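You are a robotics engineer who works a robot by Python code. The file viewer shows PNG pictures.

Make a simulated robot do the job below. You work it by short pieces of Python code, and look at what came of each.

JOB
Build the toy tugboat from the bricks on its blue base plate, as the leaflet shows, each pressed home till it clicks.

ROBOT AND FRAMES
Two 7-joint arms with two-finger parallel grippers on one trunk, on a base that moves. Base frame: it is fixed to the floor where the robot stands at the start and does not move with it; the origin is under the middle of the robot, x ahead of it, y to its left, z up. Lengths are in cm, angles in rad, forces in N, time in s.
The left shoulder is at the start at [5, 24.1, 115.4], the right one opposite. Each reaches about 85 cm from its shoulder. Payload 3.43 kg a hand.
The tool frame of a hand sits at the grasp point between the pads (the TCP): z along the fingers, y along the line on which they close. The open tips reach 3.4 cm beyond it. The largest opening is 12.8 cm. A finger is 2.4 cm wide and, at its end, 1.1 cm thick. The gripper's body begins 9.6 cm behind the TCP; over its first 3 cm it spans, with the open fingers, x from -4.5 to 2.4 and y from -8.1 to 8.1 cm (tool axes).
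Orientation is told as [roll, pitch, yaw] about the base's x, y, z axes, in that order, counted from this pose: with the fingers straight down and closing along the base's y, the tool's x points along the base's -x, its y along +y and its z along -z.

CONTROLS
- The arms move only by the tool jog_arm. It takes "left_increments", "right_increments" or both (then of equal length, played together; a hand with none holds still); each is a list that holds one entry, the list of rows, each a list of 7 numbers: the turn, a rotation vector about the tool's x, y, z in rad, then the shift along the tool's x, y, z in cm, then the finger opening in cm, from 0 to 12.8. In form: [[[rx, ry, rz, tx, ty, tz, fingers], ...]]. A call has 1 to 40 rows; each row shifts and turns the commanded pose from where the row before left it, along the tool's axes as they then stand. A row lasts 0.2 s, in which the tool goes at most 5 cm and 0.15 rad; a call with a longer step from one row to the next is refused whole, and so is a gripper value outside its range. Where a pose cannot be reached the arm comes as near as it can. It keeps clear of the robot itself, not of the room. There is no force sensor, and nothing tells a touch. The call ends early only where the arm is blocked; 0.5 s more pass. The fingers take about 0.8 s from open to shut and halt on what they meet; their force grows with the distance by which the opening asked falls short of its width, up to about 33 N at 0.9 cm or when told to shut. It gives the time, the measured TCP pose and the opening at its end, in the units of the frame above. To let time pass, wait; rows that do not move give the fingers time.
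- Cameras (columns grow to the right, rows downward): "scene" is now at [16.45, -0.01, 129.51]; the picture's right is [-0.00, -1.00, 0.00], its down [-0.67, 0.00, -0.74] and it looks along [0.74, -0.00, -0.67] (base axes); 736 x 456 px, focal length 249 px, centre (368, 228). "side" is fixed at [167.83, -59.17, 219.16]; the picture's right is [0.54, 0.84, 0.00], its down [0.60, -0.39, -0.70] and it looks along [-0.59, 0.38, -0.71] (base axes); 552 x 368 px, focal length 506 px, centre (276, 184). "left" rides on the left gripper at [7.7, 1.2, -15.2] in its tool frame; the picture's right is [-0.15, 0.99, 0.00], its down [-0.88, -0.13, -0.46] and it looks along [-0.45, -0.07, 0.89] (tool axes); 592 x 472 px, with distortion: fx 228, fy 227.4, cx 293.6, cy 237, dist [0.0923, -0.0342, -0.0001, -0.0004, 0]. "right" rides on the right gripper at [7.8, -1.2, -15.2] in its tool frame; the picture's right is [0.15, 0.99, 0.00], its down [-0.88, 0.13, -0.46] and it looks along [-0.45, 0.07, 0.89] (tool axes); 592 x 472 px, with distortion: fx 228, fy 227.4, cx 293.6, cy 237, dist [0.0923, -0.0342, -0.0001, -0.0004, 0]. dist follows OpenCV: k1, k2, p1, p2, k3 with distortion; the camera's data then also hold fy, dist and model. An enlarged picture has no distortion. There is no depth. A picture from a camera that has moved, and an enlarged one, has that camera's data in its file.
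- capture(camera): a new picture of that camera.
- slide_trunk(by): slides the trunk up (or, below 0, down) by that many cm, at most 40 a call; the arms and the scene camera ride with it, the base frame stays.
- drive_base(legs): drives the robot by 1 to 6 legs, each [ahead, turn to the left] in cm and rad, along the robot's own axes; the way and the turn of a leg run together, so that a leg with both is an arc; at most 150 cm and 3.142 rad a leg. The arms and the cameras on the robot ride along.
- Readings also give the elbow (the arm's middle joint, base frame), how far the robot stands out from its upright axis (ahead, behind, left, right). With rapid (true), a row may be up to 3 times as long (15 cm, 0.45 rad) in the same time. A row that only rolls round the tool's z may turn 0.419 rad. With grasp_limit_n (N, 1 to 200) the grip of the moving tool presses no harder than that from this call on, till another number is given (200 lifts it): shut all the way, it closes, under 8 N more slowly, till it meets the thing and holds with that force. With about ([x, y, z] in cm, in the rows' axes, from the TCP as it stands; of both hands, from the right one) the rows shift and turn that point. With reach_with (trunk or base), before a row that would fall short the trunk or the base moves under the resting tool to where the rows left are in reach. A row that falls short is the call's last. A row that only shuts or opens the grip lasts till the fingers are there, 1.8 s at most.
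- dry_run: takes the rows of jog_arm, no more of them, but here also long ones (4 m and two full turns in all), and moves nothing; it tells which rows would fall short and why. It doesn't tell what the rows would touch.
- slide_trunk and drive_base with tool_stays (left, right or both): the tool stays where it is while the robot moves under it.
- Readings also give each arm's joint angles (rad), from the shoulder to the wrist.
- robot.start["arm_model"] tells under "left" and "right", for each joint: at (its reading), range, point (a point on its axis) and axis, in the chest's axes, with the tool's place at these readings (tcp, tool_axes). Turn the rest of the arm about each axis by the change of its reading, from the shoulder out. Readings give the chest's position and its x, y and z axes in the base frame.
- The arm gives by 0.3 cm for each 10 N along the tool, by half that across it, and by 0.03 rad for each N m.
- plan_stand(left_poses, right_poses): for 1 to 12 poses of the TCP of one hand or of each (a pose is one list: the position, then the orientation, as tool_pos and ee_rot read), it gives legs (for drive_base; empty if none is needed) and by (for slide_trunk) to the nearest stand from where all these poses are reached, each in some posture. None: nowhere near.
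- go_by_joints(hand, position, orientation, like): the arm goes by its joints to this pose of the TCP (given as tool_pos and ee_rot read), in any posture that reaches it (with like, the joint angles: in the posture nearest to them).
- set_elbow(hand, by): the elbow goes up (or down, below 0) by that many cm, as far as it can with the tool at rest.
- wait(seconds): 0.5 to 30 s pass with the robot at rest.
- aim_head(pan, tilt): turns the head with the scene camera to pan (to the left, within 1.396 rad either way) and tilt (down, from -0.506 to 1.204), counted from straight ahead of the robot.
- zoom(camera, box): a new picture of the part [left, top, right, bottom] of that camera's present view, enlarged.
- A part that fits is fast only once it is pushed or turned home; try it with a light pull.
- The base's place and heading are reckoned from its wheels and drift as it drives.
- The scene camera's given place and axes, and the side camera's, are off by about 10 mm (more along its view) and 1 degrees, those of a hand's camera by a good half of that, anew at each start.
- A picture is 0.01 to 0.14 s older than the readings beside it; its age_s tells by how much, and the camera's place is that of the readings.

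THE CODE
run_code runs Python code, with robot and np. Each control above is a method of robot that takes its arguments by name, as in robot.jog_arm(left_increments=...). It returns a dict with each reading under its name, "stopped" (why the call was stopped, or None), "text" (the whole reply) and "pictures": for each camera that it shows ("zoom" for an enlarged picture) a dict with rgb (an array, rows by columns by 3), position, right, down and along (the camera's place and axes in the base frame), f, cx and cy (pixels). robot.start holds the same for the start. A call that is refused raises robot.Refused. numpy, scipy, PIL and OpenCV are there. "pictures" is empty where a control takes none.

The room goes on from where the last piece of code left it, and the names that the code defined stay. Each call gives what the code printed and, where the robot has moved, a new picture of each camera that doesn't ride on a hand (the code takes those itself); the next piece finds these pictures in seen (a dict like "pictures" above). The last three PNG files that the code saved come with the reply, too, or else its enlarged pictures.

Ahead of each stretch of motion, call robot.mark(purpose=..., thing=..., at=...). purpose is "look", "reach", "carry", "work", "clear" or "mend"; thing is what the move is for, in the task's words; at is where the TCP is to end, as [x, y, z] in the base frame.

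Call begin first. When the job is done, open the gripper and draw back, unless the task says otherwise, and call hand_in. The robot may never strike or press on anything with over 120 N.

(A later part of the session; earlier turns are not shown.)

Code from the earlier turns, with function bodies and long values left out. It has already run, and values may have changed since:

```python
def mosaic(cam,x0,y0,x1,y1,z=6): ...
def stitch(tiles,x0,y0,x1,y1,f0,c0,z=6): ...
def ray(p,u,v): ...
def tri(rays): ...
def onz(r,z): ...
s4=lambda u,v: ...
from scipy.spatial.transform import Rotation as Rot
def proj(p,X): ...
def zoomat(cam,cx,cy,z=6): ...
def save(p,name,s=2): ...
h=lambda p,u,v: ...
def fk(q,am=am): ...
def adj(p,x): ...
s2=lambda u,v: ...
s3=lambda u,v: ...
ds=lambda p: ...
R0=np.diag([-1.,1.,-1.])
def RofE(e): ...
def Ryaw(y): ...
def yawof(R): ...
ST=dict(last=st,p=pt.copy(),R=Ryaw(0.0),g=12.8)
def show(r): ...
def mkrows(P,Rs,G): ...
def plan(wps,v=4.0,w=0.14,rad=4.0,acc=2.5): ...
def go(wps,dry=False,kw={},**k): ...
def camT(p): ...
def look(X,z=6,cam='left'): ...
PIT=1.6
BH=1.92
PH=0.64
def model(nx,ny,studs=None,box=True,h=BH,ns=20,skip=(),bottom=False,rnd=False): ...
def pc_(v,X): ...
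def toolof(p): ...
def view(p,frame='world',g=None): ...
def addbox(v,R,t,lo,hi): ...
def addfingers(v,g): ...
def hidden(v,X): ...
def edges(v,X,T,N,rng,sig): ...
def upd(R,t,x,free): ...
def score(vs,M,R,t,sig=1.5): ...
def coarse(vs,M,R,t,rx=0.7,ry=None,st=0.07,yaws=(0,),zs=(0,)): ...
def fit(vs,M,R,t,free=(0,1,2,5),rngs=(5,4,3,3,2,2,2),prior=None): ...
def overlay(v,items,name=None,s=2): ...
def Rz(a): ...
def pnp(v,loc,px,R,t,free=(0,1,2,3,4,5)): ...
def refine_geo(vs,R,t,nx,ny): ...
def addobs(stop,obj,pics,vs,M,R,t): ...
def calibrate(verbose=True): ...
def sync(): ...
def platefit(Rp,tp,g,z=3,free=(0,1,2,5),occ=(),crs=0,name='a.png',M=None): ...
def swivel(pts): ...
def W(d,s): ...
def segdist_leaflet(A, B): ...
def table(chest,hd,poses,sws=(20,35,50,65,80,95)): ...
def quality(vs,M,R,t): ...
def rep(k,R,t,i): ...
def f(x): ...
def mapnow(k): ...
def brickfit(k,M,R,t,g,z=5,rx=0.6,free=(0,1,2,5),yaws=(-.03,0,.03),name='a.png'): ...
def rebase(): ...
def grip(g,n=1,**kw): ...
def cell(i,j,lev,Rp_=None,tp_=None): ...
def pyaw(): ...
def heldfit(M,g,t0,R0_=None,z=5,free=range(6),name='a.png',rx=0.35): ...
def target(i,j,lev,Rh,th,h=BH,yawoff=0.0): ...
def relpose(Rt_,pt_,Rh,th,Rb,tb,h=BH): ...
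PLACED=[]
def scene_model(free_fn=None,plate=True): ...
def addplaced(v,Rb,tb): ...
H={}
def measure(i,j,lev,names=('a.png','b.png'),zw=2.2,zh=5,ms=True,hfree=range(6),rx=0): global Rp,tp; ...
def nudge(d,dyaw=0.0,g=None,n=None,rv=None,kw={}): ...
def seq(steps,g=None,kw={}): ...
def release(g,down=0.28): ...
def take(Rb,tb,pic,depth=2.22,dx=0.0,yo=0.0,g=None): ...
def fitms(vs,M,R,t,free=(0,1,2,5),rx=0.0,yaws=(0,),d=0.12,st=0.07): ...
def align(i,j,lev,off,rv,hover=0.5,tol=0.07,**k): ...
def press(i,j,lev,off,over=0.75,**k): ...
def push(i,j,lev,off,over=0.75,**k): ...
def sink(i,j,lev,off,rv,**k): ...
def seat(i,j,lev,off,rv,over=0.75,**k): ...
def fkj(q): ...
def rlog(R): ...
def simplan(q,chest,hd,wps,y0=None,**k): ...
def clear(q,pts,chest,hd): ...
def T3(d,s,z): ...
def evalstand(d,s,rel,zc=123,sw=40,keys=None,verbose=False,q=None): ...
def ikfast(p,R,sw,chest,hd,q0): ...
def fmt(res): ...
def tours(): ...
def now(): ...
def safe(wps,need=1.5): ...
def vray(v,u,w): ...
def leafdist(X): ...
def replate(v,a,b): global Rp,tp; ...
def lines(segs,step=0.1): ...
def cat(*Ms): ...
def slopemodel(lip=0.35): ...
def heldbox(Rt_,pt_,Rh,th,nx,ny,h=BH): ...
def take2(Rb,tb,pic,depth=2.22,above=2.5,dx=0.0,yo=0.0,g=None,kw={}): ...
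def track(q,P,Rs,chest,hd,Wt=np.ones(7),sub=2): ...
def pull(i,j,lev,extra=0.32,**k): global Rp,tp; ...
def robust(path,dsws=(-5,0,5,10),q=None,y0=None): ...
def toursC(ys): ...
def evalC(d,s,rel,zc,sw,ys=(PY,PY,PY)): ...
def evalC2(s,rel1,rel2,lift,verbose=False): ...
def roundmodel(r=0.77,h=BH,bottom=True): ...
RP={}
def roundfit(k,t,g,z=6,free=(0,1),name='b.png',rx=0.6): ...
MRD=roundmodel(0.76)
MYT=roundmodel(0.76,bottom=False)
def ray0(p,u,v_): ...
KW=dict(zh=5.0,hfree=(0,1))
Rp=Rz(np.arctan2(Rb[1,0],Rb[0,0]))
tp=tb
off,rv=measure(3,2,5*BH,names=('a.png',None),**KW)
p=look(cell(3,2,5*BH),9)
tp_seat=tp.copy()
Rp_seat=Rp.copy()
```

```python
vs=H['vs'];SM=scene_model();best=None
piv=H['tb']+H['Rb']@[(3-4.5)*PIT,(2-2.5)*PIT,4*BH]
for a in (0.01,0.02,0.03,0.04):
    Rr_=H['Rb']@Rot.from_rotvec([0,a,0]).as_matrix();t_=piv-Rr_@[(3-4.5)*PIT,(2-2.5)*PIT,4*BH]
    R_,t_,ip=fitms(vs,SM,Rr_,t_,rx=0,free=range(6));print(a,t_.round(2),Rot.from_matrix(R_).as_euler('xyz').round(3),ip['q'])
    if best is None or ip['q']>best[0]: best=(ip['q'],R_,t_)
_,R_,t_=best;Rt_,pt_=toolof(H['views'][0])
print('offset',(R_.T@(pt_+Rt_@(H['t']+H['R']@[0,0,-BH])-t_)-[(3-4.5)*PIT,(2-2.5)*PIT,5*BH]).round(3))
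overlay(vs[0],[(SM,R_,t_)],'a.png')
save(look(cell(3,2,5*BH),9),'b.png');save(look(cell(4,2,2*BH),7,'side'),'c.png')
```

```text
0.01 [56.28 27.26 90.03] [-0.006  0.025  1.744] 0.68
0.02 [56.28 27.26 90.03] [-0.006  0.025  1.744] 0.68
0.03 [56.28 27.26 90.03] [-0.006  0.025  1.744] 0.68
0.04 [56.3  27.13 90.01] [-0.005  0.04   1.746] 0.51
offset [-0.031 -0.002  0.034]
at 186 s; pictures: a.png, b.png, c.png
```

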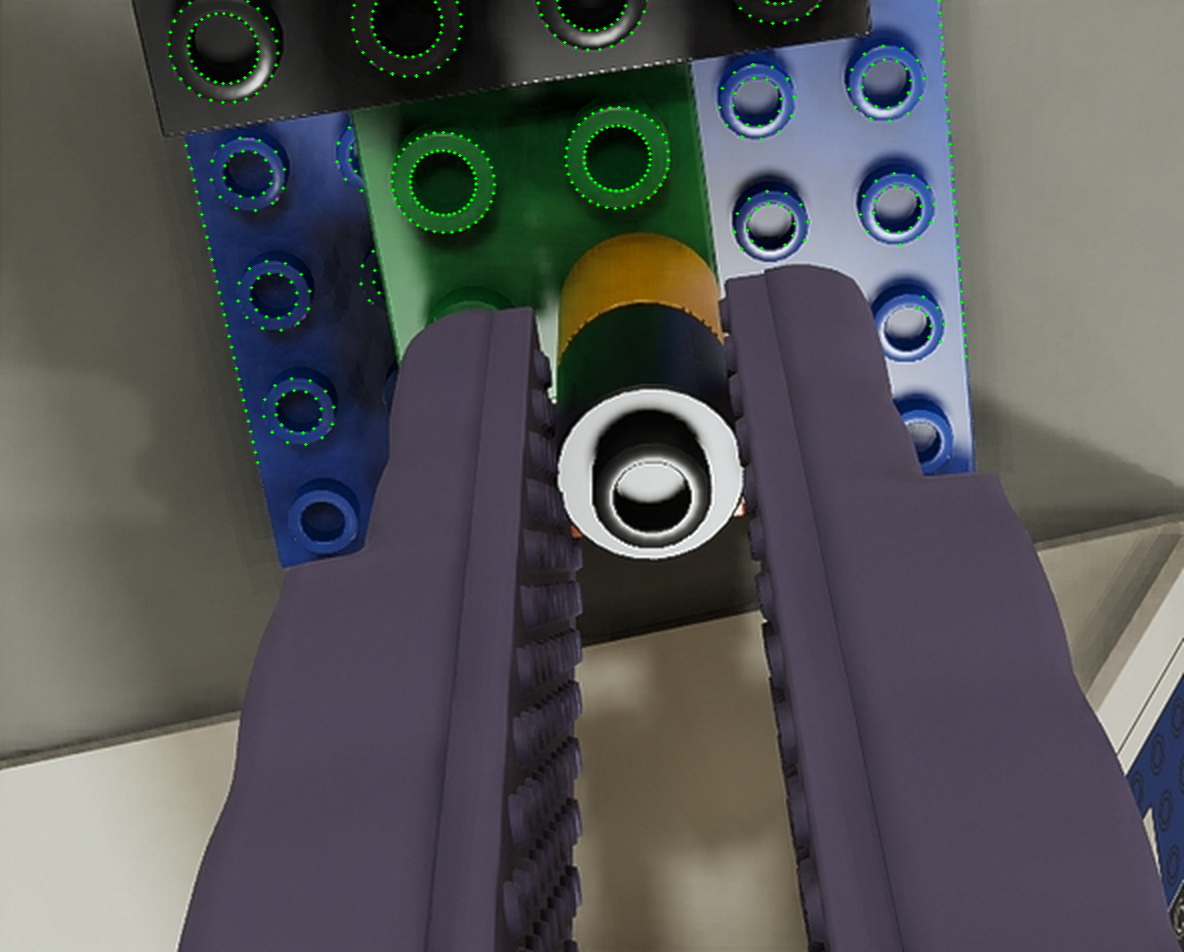

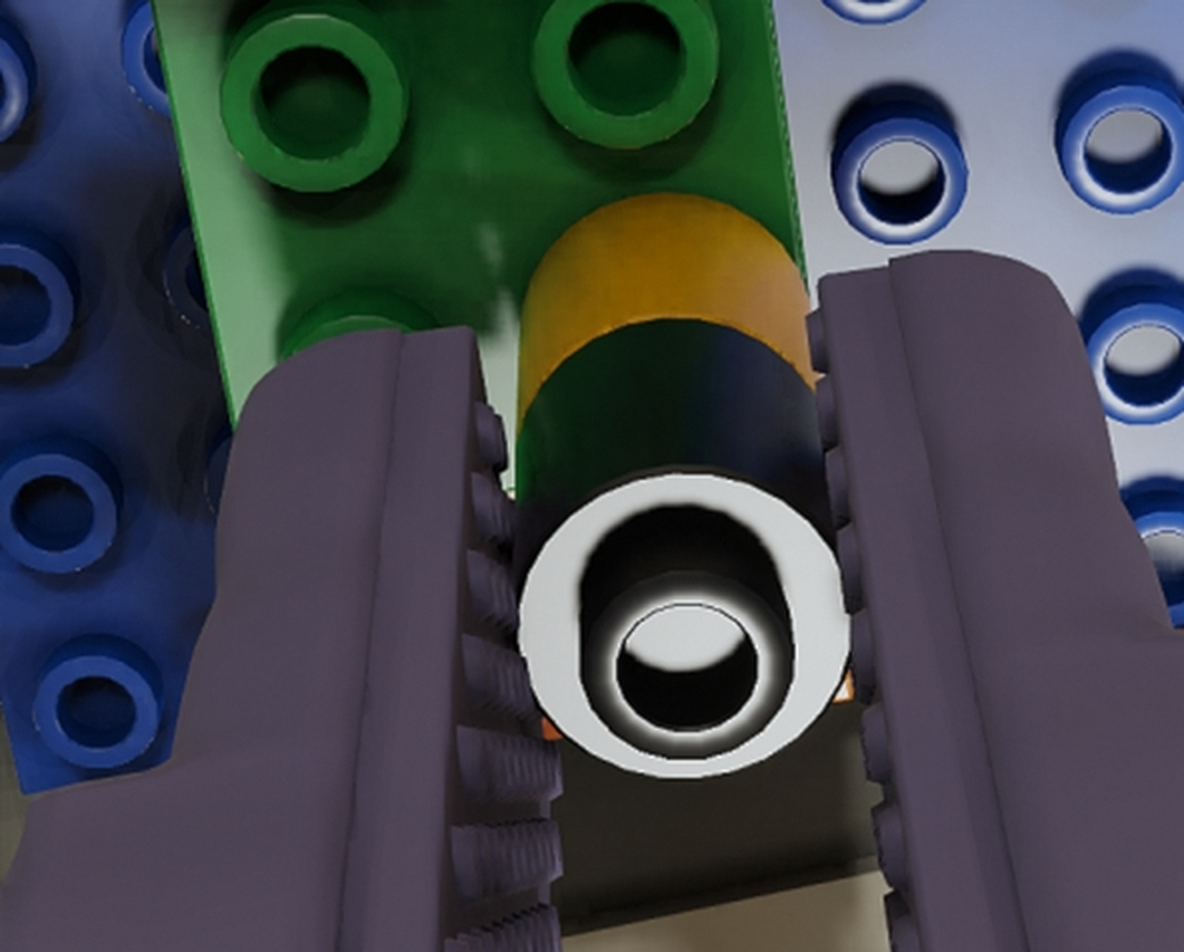

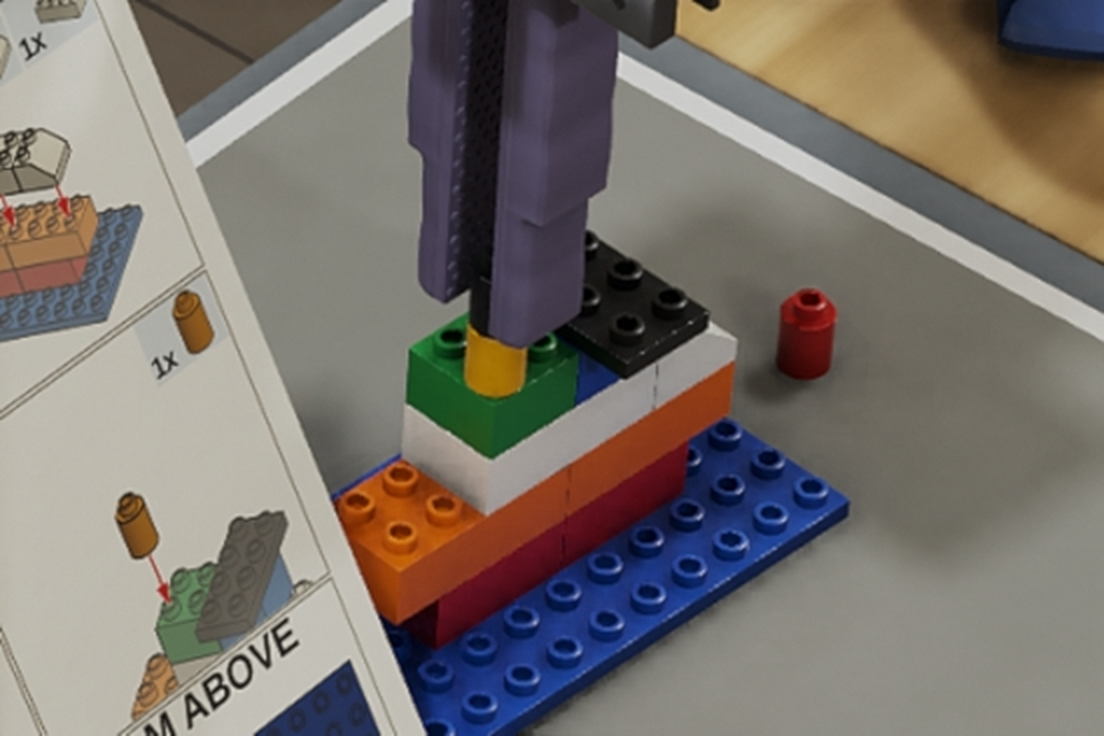

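```python
Rp=Rp_seat.copy();tp=tp_seat.copy()
seq([[0,0,-0.3],[0,0,-0.25],[0,0,-0.2]])
off,rv=measure(3,2,5*BH,names=(None,None),**KW)
release(3.4,-0.33)
PLACED.append(('blkr',3,2,6*BH,1,1,MYT,0,BH))
p=look(tp+[0,0,7],2.6);v=view(p);addfingers(v,3.5);addplaced(v,Rp,tp)
Rb,tb,ip=fitms([v],scene_model(),Rp,tp,rx=0.3,free=range(6));print(tb.round(3),Rot.from_matrix(Rb).as_euler('xyz').round(3),ip['q'])
Rp=Rz(np.arctan2(Rb[1,0],Rb[0,0]));tp=tb
p=look(cell(3,2,5*BH),6);v=view(p);addfingers(v,3.5);addplaced(v,Rp,tp);overlay(v,[(scene_model(),Rb,tb)],'a.png')
Rr_,tr_,pr_,vr_=roundfit('rr',RP['rr'],3.5,rx=0.8)
```

```text
t 187.0 pos [57.34, 25.21, 103.6] rot [0.007, -0.002, -1.392] g 1.43 elb [28.83, 33.83, 132.23] q [-0.047, 1.883, -0.056, 1.881, 1.838, -1.375, -1.038] chest [17.58, -19.45, 122.98] base [17.47, -19.21, -0.071] stop None
   err [-0.06  0.02  0.62]
held [ 0.041 -0.011  2.245] [ 0.     0.    -0.015] 163 0.47 | plate [56.16 27.52 89.66] [-0.004 -0.004  1.743] 1846 0.67
OFFSET [ 0.002 -0.01   0.018] rot [-0.0046  0.0032 -0.011 ]
t 188.1 pos [57.37, 25.09, 103.44] rot [0.007, -0.002, -1.392] g 3.46 elb [28.83, 33.83, 132.23] q [-0.042, 1.881, -0.059, 1.885, 1.836, -1.374, -1.037] chest [17.55, -19.3, 122.89] base [17.47, -19.21, -0.071] stop None
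[56.32  27.454 89.719] [-0.004 -0.002  1.745] 0.66
rr [53.897 38.844 90.99 ] [ 0.      0.     -1.3935] n 159 med 0.57 q 0.45
at 188 s; pictures: scene, side, a.png, b.png
```

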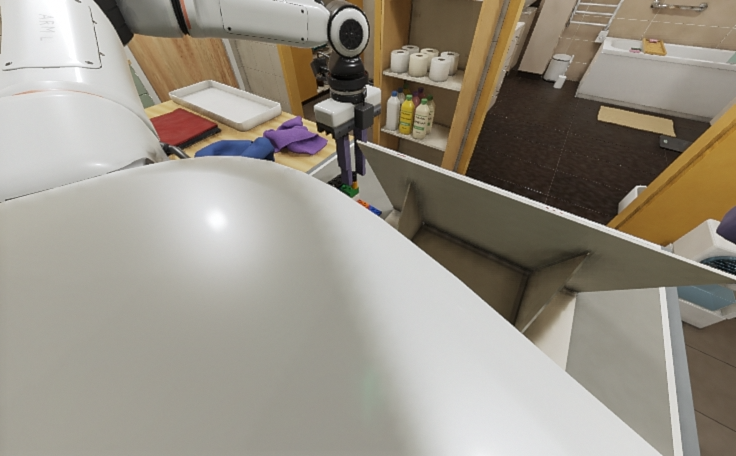

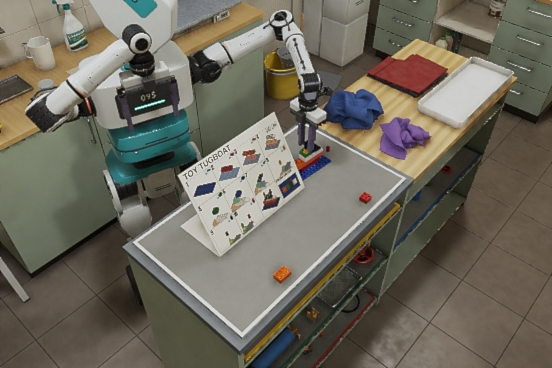

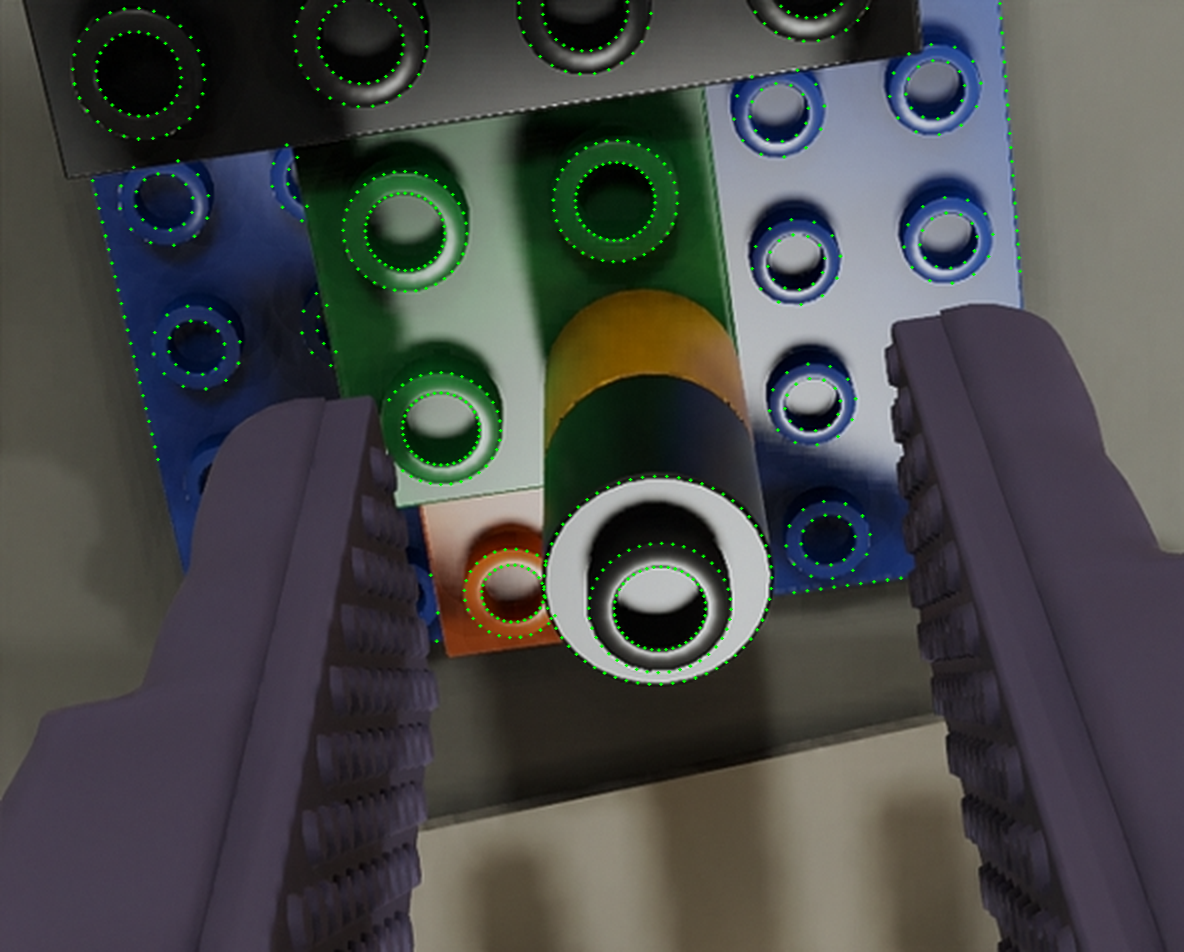

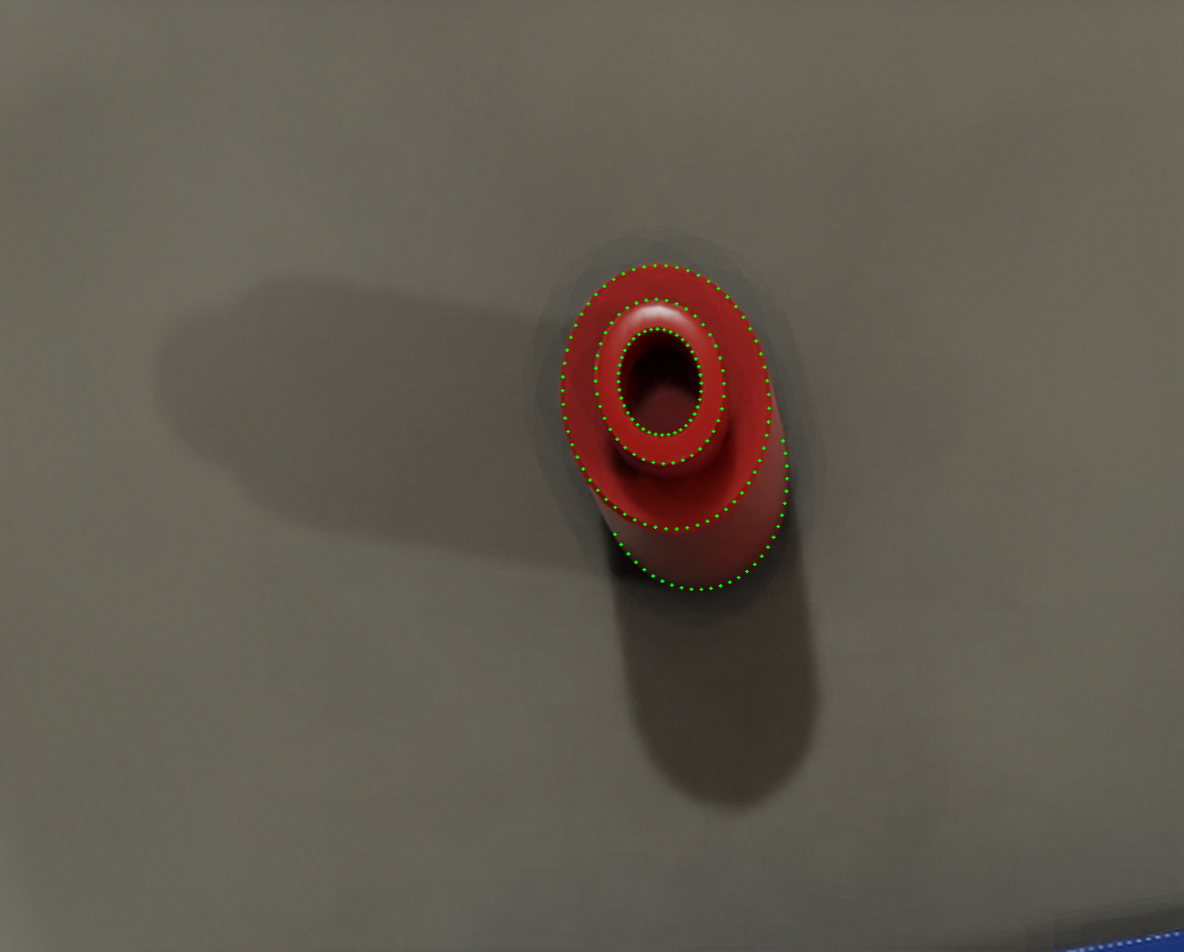

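```python
RP['rr']=tr_.copy()
robot.mark(purpose='reach',thing='red round brick',at=[float(tr_[0]),float(tr_[1]),93.2])
p0=ST['p'].copy();hov=np.r_[tr_[:2],95.9];y=pyaw()
w=[(p0+Rp@[2.8,0,1.3],y,3.4),(np.r_[(tp+Rp@[8.5,0.1,0])[:2],103.6],y,3.4),(hov+[0,0,2.5],y,3.4),(hov,y,3.4)]
P_,_,_,_=plan(w);print(np.array([Rp.T@(a-tp) for a in P_]).round(1))
if safe(w): go(w)
Rr_,tr_,pr_,vr_=roundfit('rr',tr_,3.5,rx=0.5)
```

```text
[[-1.8 -0.7 13.9]
 [ 0.1 -0.6 14.5]
 [ 3.6 -0.4 14.5]
 [ 6.9 -0.1 13.8]
 [ 9.7  0.2 11.9]
 [11.3  0.4  8.9]
 [11.6  0.4  6.9]
 [11.6  0.4  6.2]]
sim: reach err 0.0 clear [21.8 11.7 10.9  5.6] q [ 0.27  1.83 -0.66  1.59  1.84 -1.2  -1.48] elbow [ 26.   34.6 130. ] sw 64
t 190.2 pos [53.67, 38.7, 96.01] rot [0.007, -0.002, -1.392] g 3.46 elb [25.69, 34.74, 130.03] q [0.321, 1.836, -0.705, 1.599, 1.831, -1.196, -1.477] chest [17.54, -19.3, 122.89] base [17.47, -19.21, -0.071] stop None
   err [-0.23 -0.14  0.11] rows 8
rr [53.745 38.912 90.99 ] [ 0.      0.     -1.3791] n 168 med 0.74 q 0.47
at 190 s; pictures: scene, side, b.png
```

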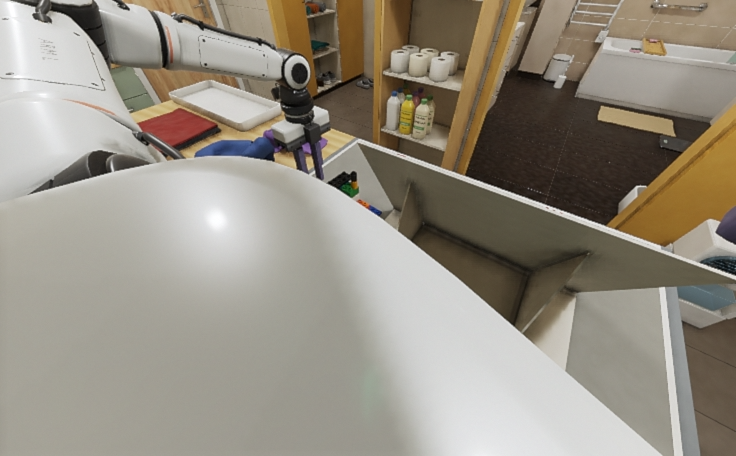

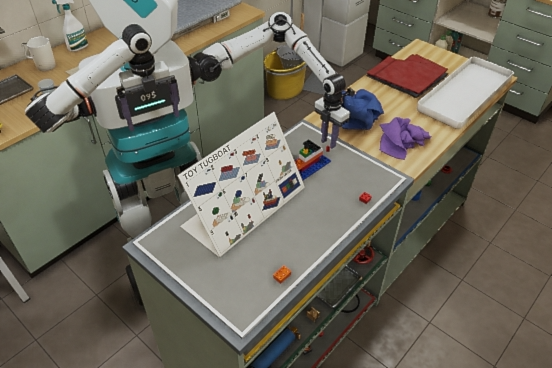

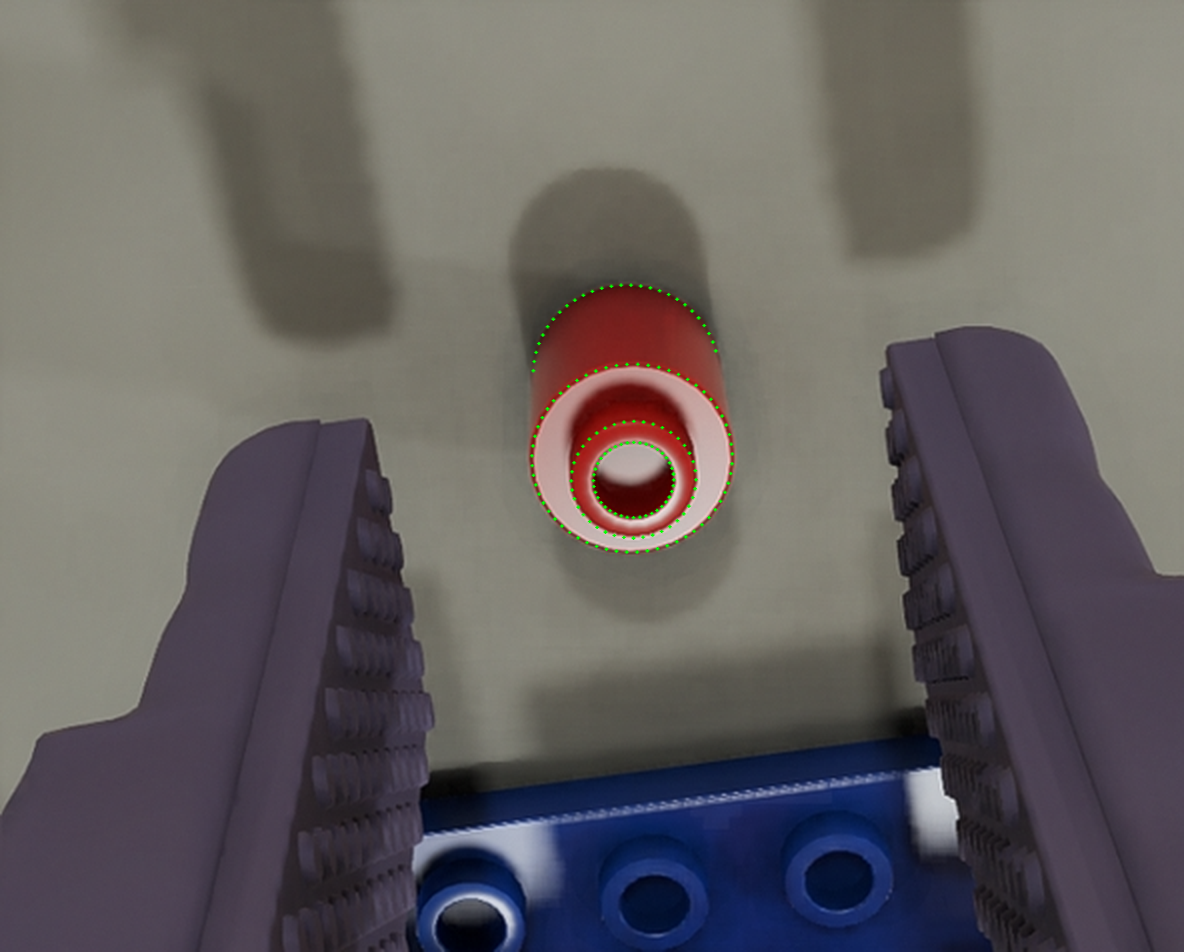

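```python
r=take(Rr_,tr_,pr_,depth=2.16)
Rt_,pt_=toolof(robot.capture(camera='left')['pictures']['left']);dep=pt_[2]-90.99;print(dep)
Rh,th,ph,vh=heldfit(MRD,1.55,[0,0,dep-0.04],z=6,free=(0,1))
```

```text
t 192.1 pos [53.73, 38.88, 93.28] rot [0.007, 0.001, -1.375] g 1.44 elb [26.3, 34.89, 128.74] q [0.3, 1.791, -0.731, 1.583, 1.796, -1.147, -1.452] chest [17.55, -19.3, 122.89] base [17.47, -19.21, -0.071] stop None
2.2364054517280323
held [-0.07  -0.009  2.196] rot [0. 0. 0.] 164 0.71 0.44
at 192 s; pictures: scene, side, a.png
```

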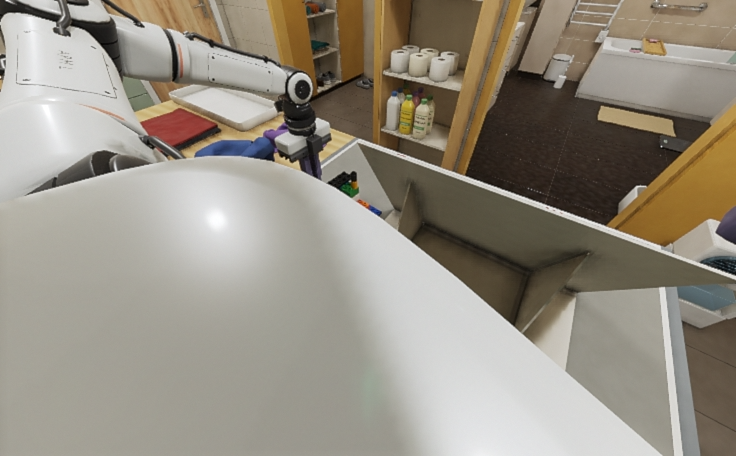

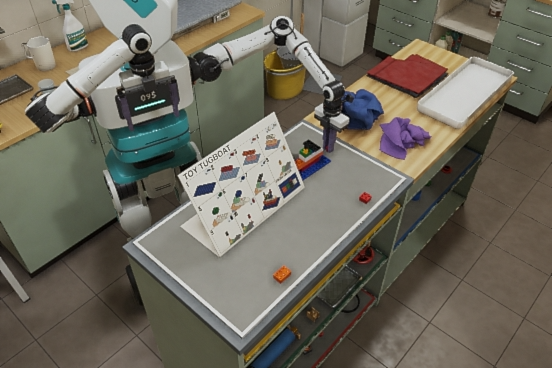

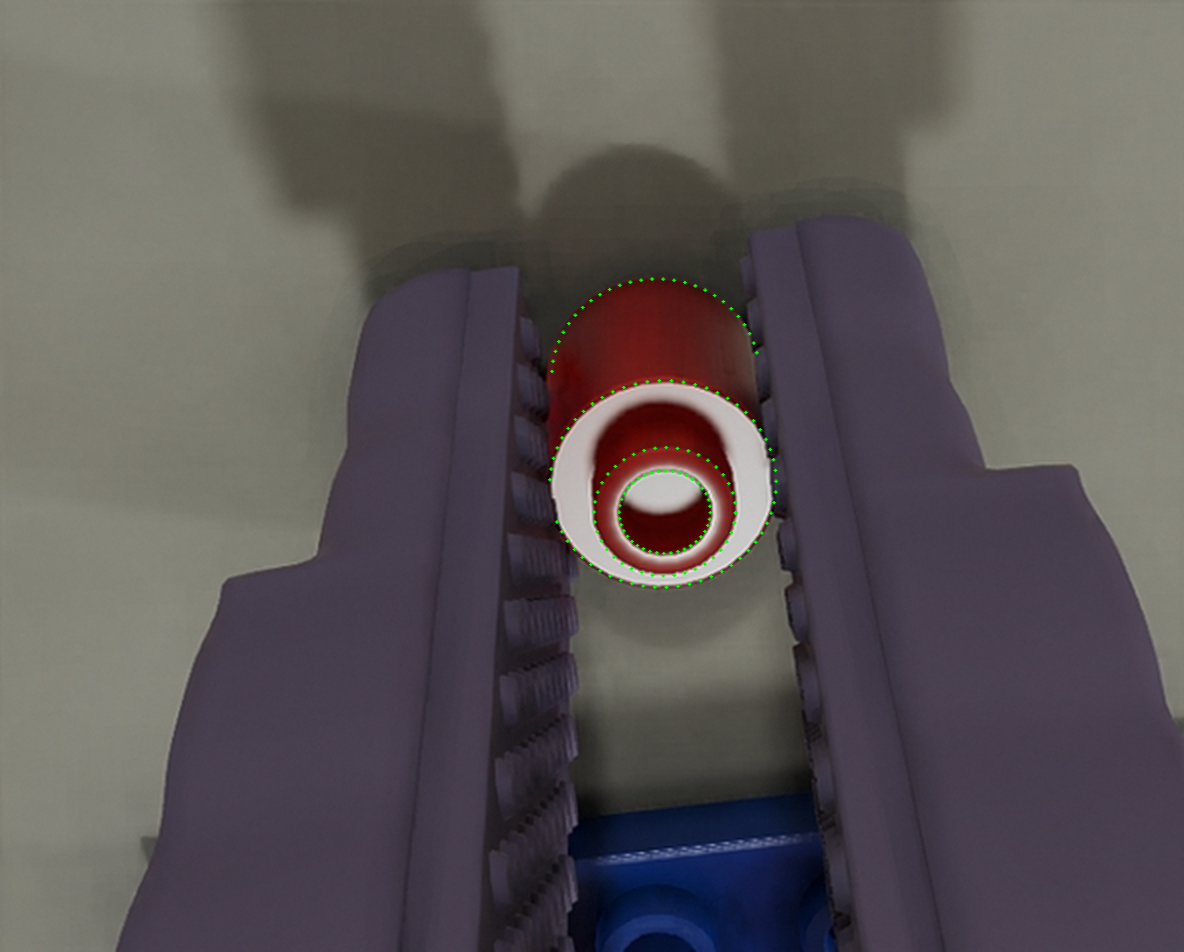

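```python
H.clear();H.update(name='red round brick',M=MRD,R=Rh,t=th,nx=1,ny=1,h=BH,yo=0)
LEV=4*BH+PH
pT,RT=target(6,4,LEV+1.0,R0,th);print(pT,yawof(RT))
robot.mark(purpose='carry',thing='red round brick',at=list(map(float,pT-[0,0,1.0])))
p0=ST['p'].copy();y0=ST['yaw'];yT=pyaw()
w=[(p0+[0,0,5],y0,0),(np.r_[p0[:2]*0.6+pT[:2]*0.4,104.2],yT,0),(pT+[0,0,1.0],yT,0),(pT,yT,0)]
P_,_,_,_=plan(w);print(np.array([Rp.T@(a-tp)-[0,0,4.12] for a in P_]).round(1))
if safe(w): go(w)
p=look(tp+[0,0,6],2.4);v=view(p);addfingers(v,1.55);Rt_,pt_=toolof(p);addbox(v,*heldbox(Rt_,pt_,Rh,th,1,1));addplaced(v,Rp,tp)
Rb,tb,ip=fitms([v],scene_model(),Rp,tp,rx=0.5,yaws=(-.015,0,.015),free=range(6));print(tb.round(3),Rot.from_matrix(Rb).as_euler('xyz').round(3),ip['n'],ip['q'])
Rp=Rz(np.arctan2(Rb[1,0],Rb[0,0]));tp=tb
off,rv=measure(6,4,LEV,**KW)
```

```text
[ 53.53700528  29.47253192 103.1557568 ] -1.3965381269029078
[[11.6  0.5  0. ]
 [11.6  0.5  2.4]
 [10.5  0.7  6. ]
 [ 8.3  1.2  9.1]
 [ 4.9  1.9 10.3]
 [ 2.6  2.4 10. ]
 [ 2.5  2.4  9.3]]
sim: reach err 0.0 clear [22.2 12.6 11.6  7.6] q [ 0.34  1.94 -0.51  1.9   1.86 -1.34 -1.19] elbow [ 24.5  33.7 133.2] sw 69
t 193.9 pos [53.4, 29.47, 103.29] rot [0.0, -0.002, -1.399] g 1.44 elb [24.47, 33.23, 133.99] q [0.321, 1.977, -0.508, 1.906, 1.895, -1.302, -1.203] chest [17.55, -19.28, 122.85] base [17.47, -19.21, -0.071] stop None
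   err [-0.14 -0.    0.13] rows 7
[56.022 27.577 89.694] [-0.002 -0.002  1.744] 1067 0.66
held [-0.078 -0.007  2.196] [0. 0. 0.] 164 0.55 | plate [56.03 27.57 89.7 ] [-0.002 -0.002  1.745] 1614 0.66
OFFSET [-0.036 -0.099  1.095] rot [ 0.0031  0.0029 -0.0014]
at 194 s; pictures: scene, side, a.png, b.png
```

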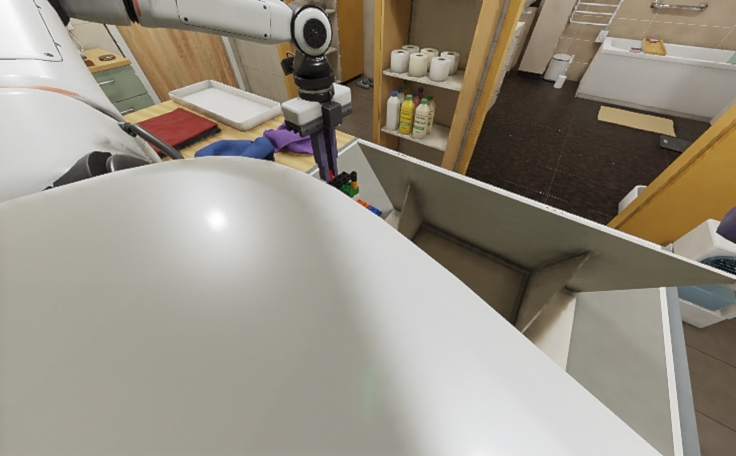

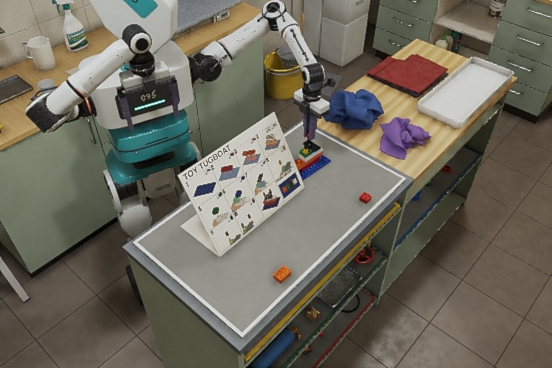

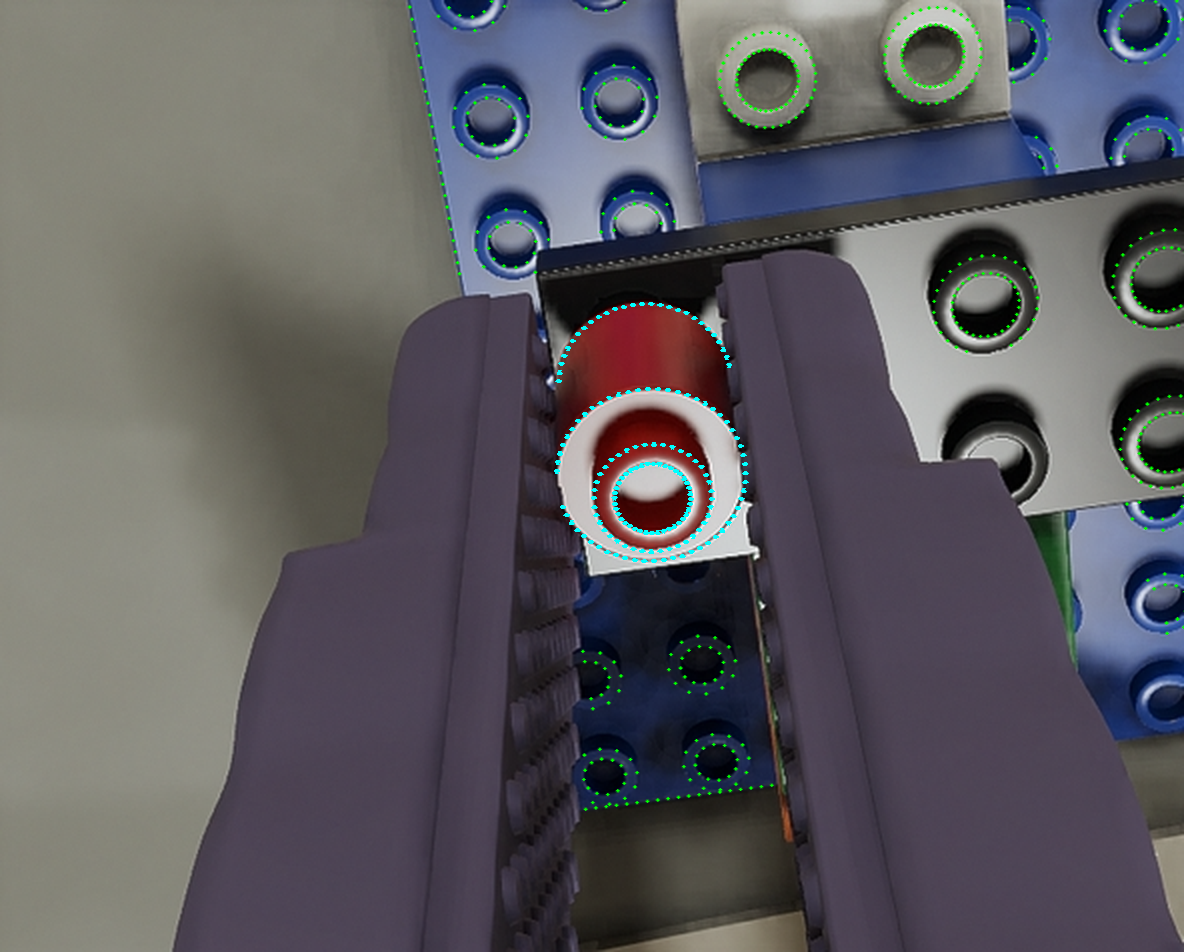

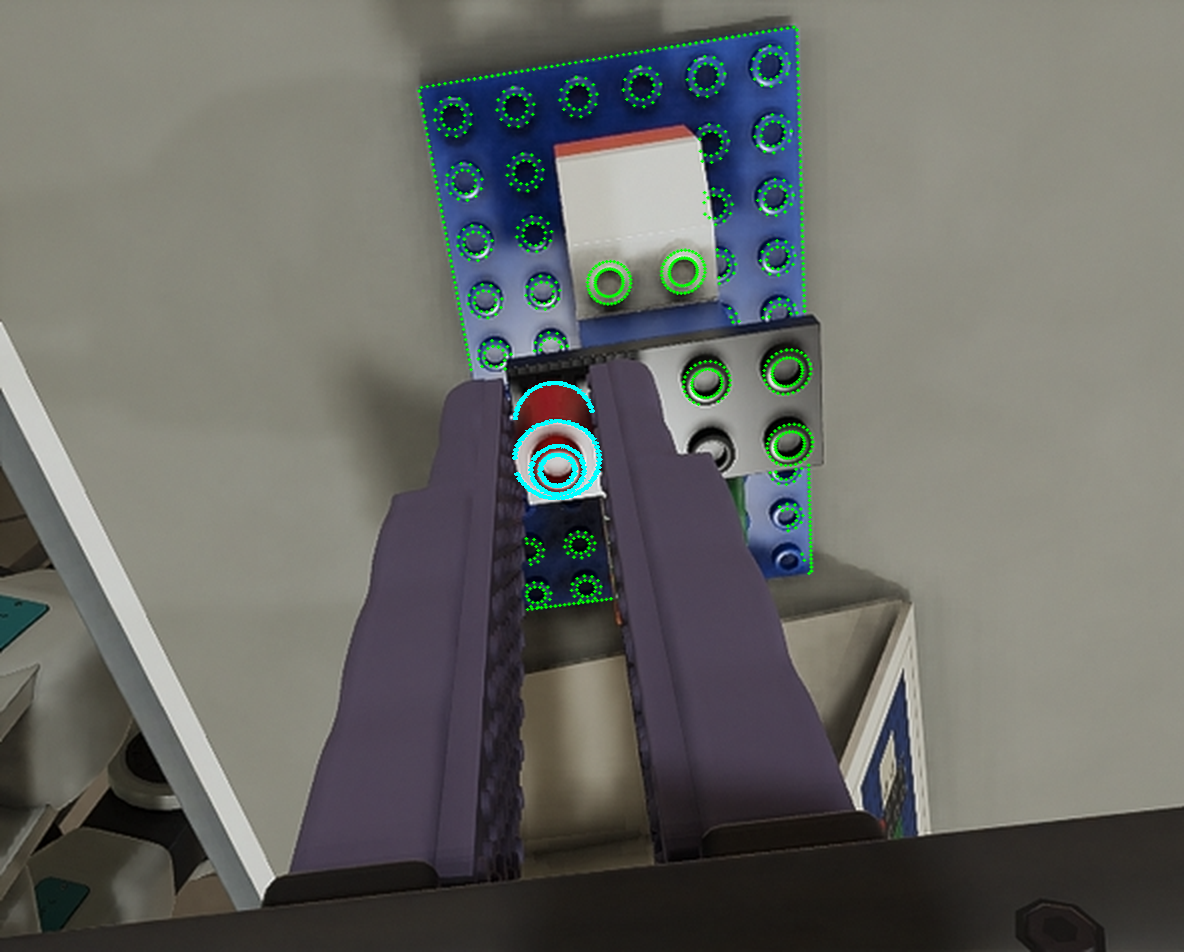

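```python
off,rv=seat(6,4,LEV,off,rv,over=0.45,**KW)
save(look(cell(6,4,LEV),7,'side'),'b.png')
```

```text
t 194.5 pos [53.37, 29.52, 102.78] rot [0.0, -0.002, -1.399] g 1.44 elb [24.2, 33.23, 134.09] q [0.321, 1.974, -0.524, 1.909, 1.887, -1.288, -1.203] chest [17.55, -19.29, 122.85] base [17.47, -19.21, -0.071] stop None
   err [-0.06  0.03  0.22]
held [-0.075 -0.007  2.196] [0. 0. 0.] 165 0.53 | plate [56.28 27.51 89.79] [-0.004 -0.003  1.743] 1561 0.65
OFFSET [ 0.052 -0.007  0.538] rot [ 0.0038  0.0029 -0.0009]
t 195.1 pos [53.37, 29.43, 102.54] rot [0.0, -0.002, -1.399] g 1.44 elb [24.43, 33.26, 133.77] q [0.318, 1.969, -0.524, 1.909, 1.881, -1.285, -1.197] chest [17.54, -19.3, 122.85] base [17.47, -19.21, -0.071] stop None
   err [-0.07 -0.01  0.19]
held [-0.075 -0.007  2.196] [0. 0. 0.] 164 0.52 | plate [56.24 27.43 89.72] [-0.004 -0.002  1.742] 1549 0.65
OFFSET [-0.032 -0.019  0.338] rot [0.0031 0.0026 0.0003]
t 196.0 pos [53.24, 29.41, 102.16] rot [0.005, -0.002, -1.397] g 1.44 elb [24.83, 33.22, 133.77] q [0.314, 1.963, -0.529, 1.911, 1.873, -1.274, -1.196] chest [17.5, -19.34, 122.86] base [17.47, -19.21, -0.071] stop None
   err [-0.2  -0.03  0.41]
held [-0.076 -0.007  2.196] [0. 0. 0.] 164 0.54 | plate [56.39 27.54 89.67] [-0.006 -0.002  1.742] 1564 0.65
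OFFSET [-0.035 -0.02  -0.014] rot [0.0013 0.0016 0.0004]
at 196 s; pictures: scene, side, a.png, b.png
```

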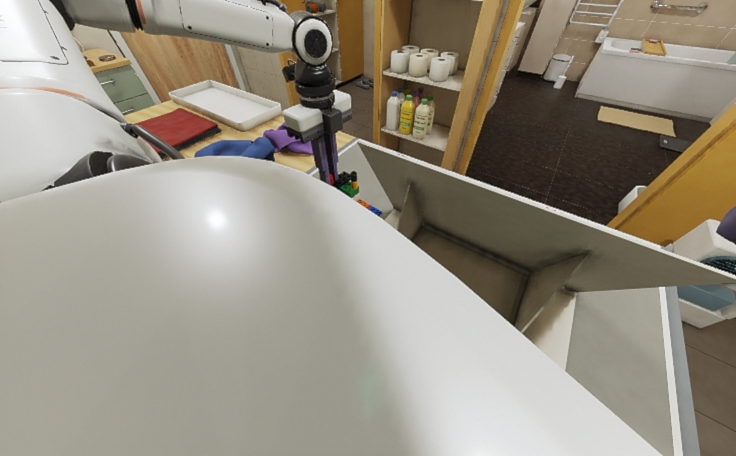

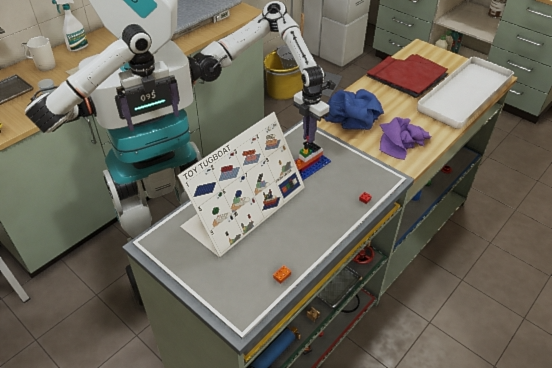

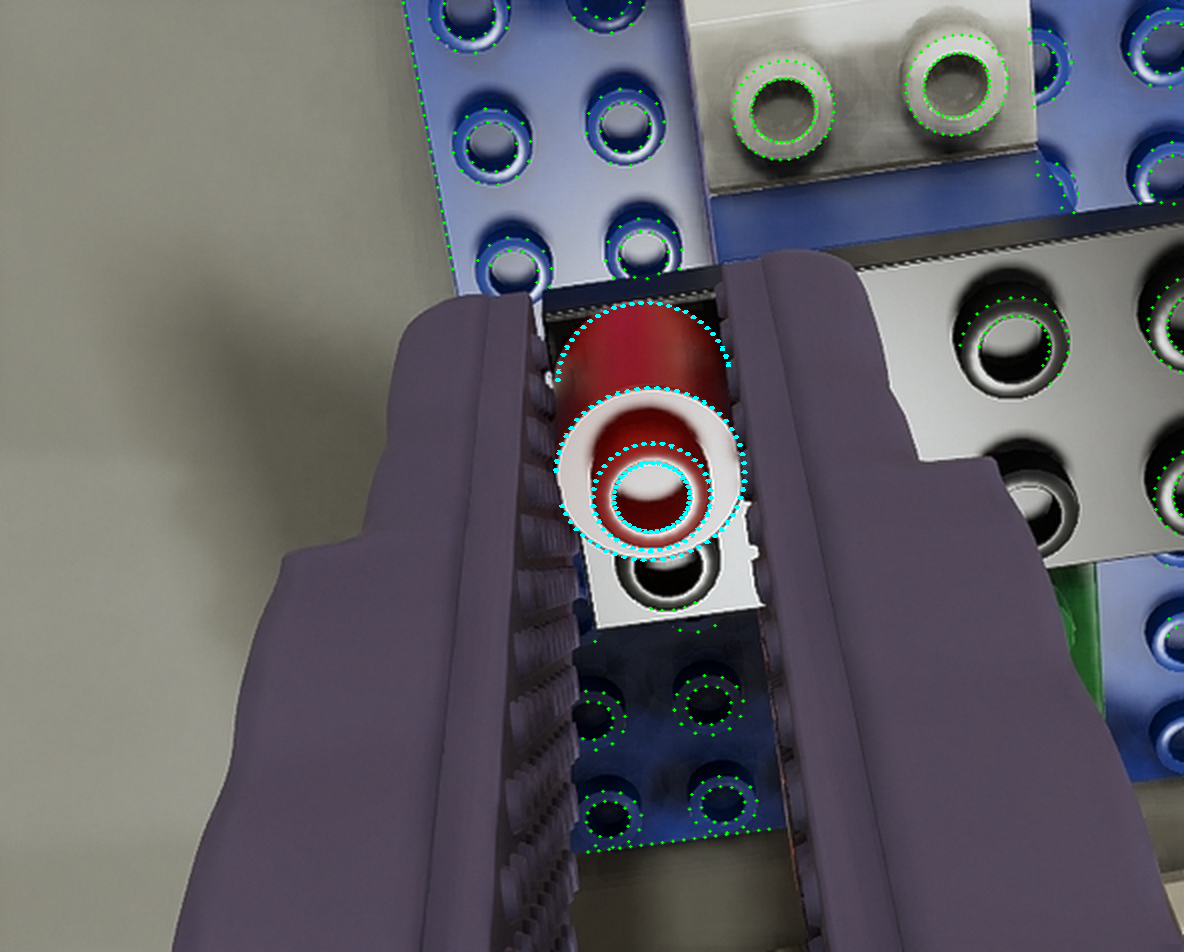

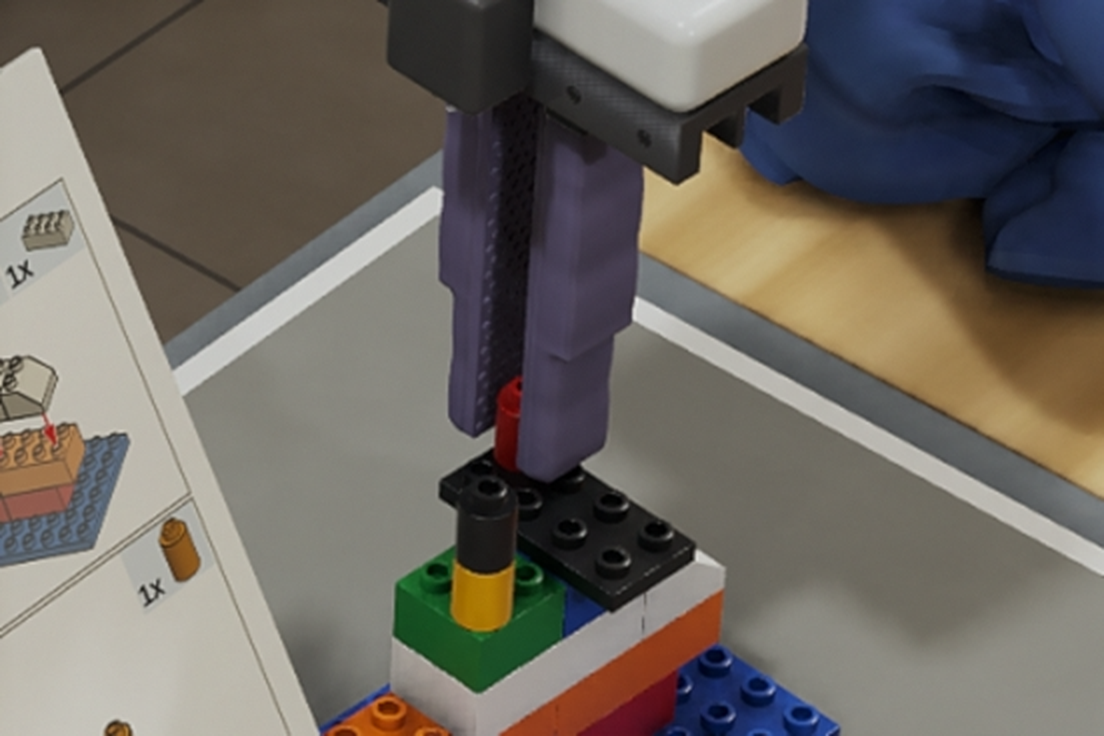

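```python
seq([[0,0,-0.08],[0,0,-0.07]])
off,rv=measure(6,4,LEV,names=('a.png',None),**KW)
save(look(cell(6,4,LEV),9),'b.png');save(look(cell(6,4,LEV),8,'side'),'c.png')
```

```text
t 196.6 pos [53.23, 29.41, 102.15] rot [0.005, -0.002, -1.395] g 1.44 elb [24.83, 33.22, 133.77] q [0.316, 1.963, -0.531, 1.911, 1.873, -1.274, -1.196] chest [17.57, -19.36, 122.9] base [17.47, -19.21, -0.071] stop None
   err [-0.21 -0.03  0.55]
held [-0.077 -0.009  2.196] [0. 0. 0.] 165 0.56 | plate [56.38 27.53 89.65] [-0.006 -0.002  1.742] 1543 0.66
OFFSET [-0.03  -0.014 -0.011] rot [0.0007 0.0016 0.0005]
at 197 s; pictures: scene, side, a.png, b.png, c.png
```

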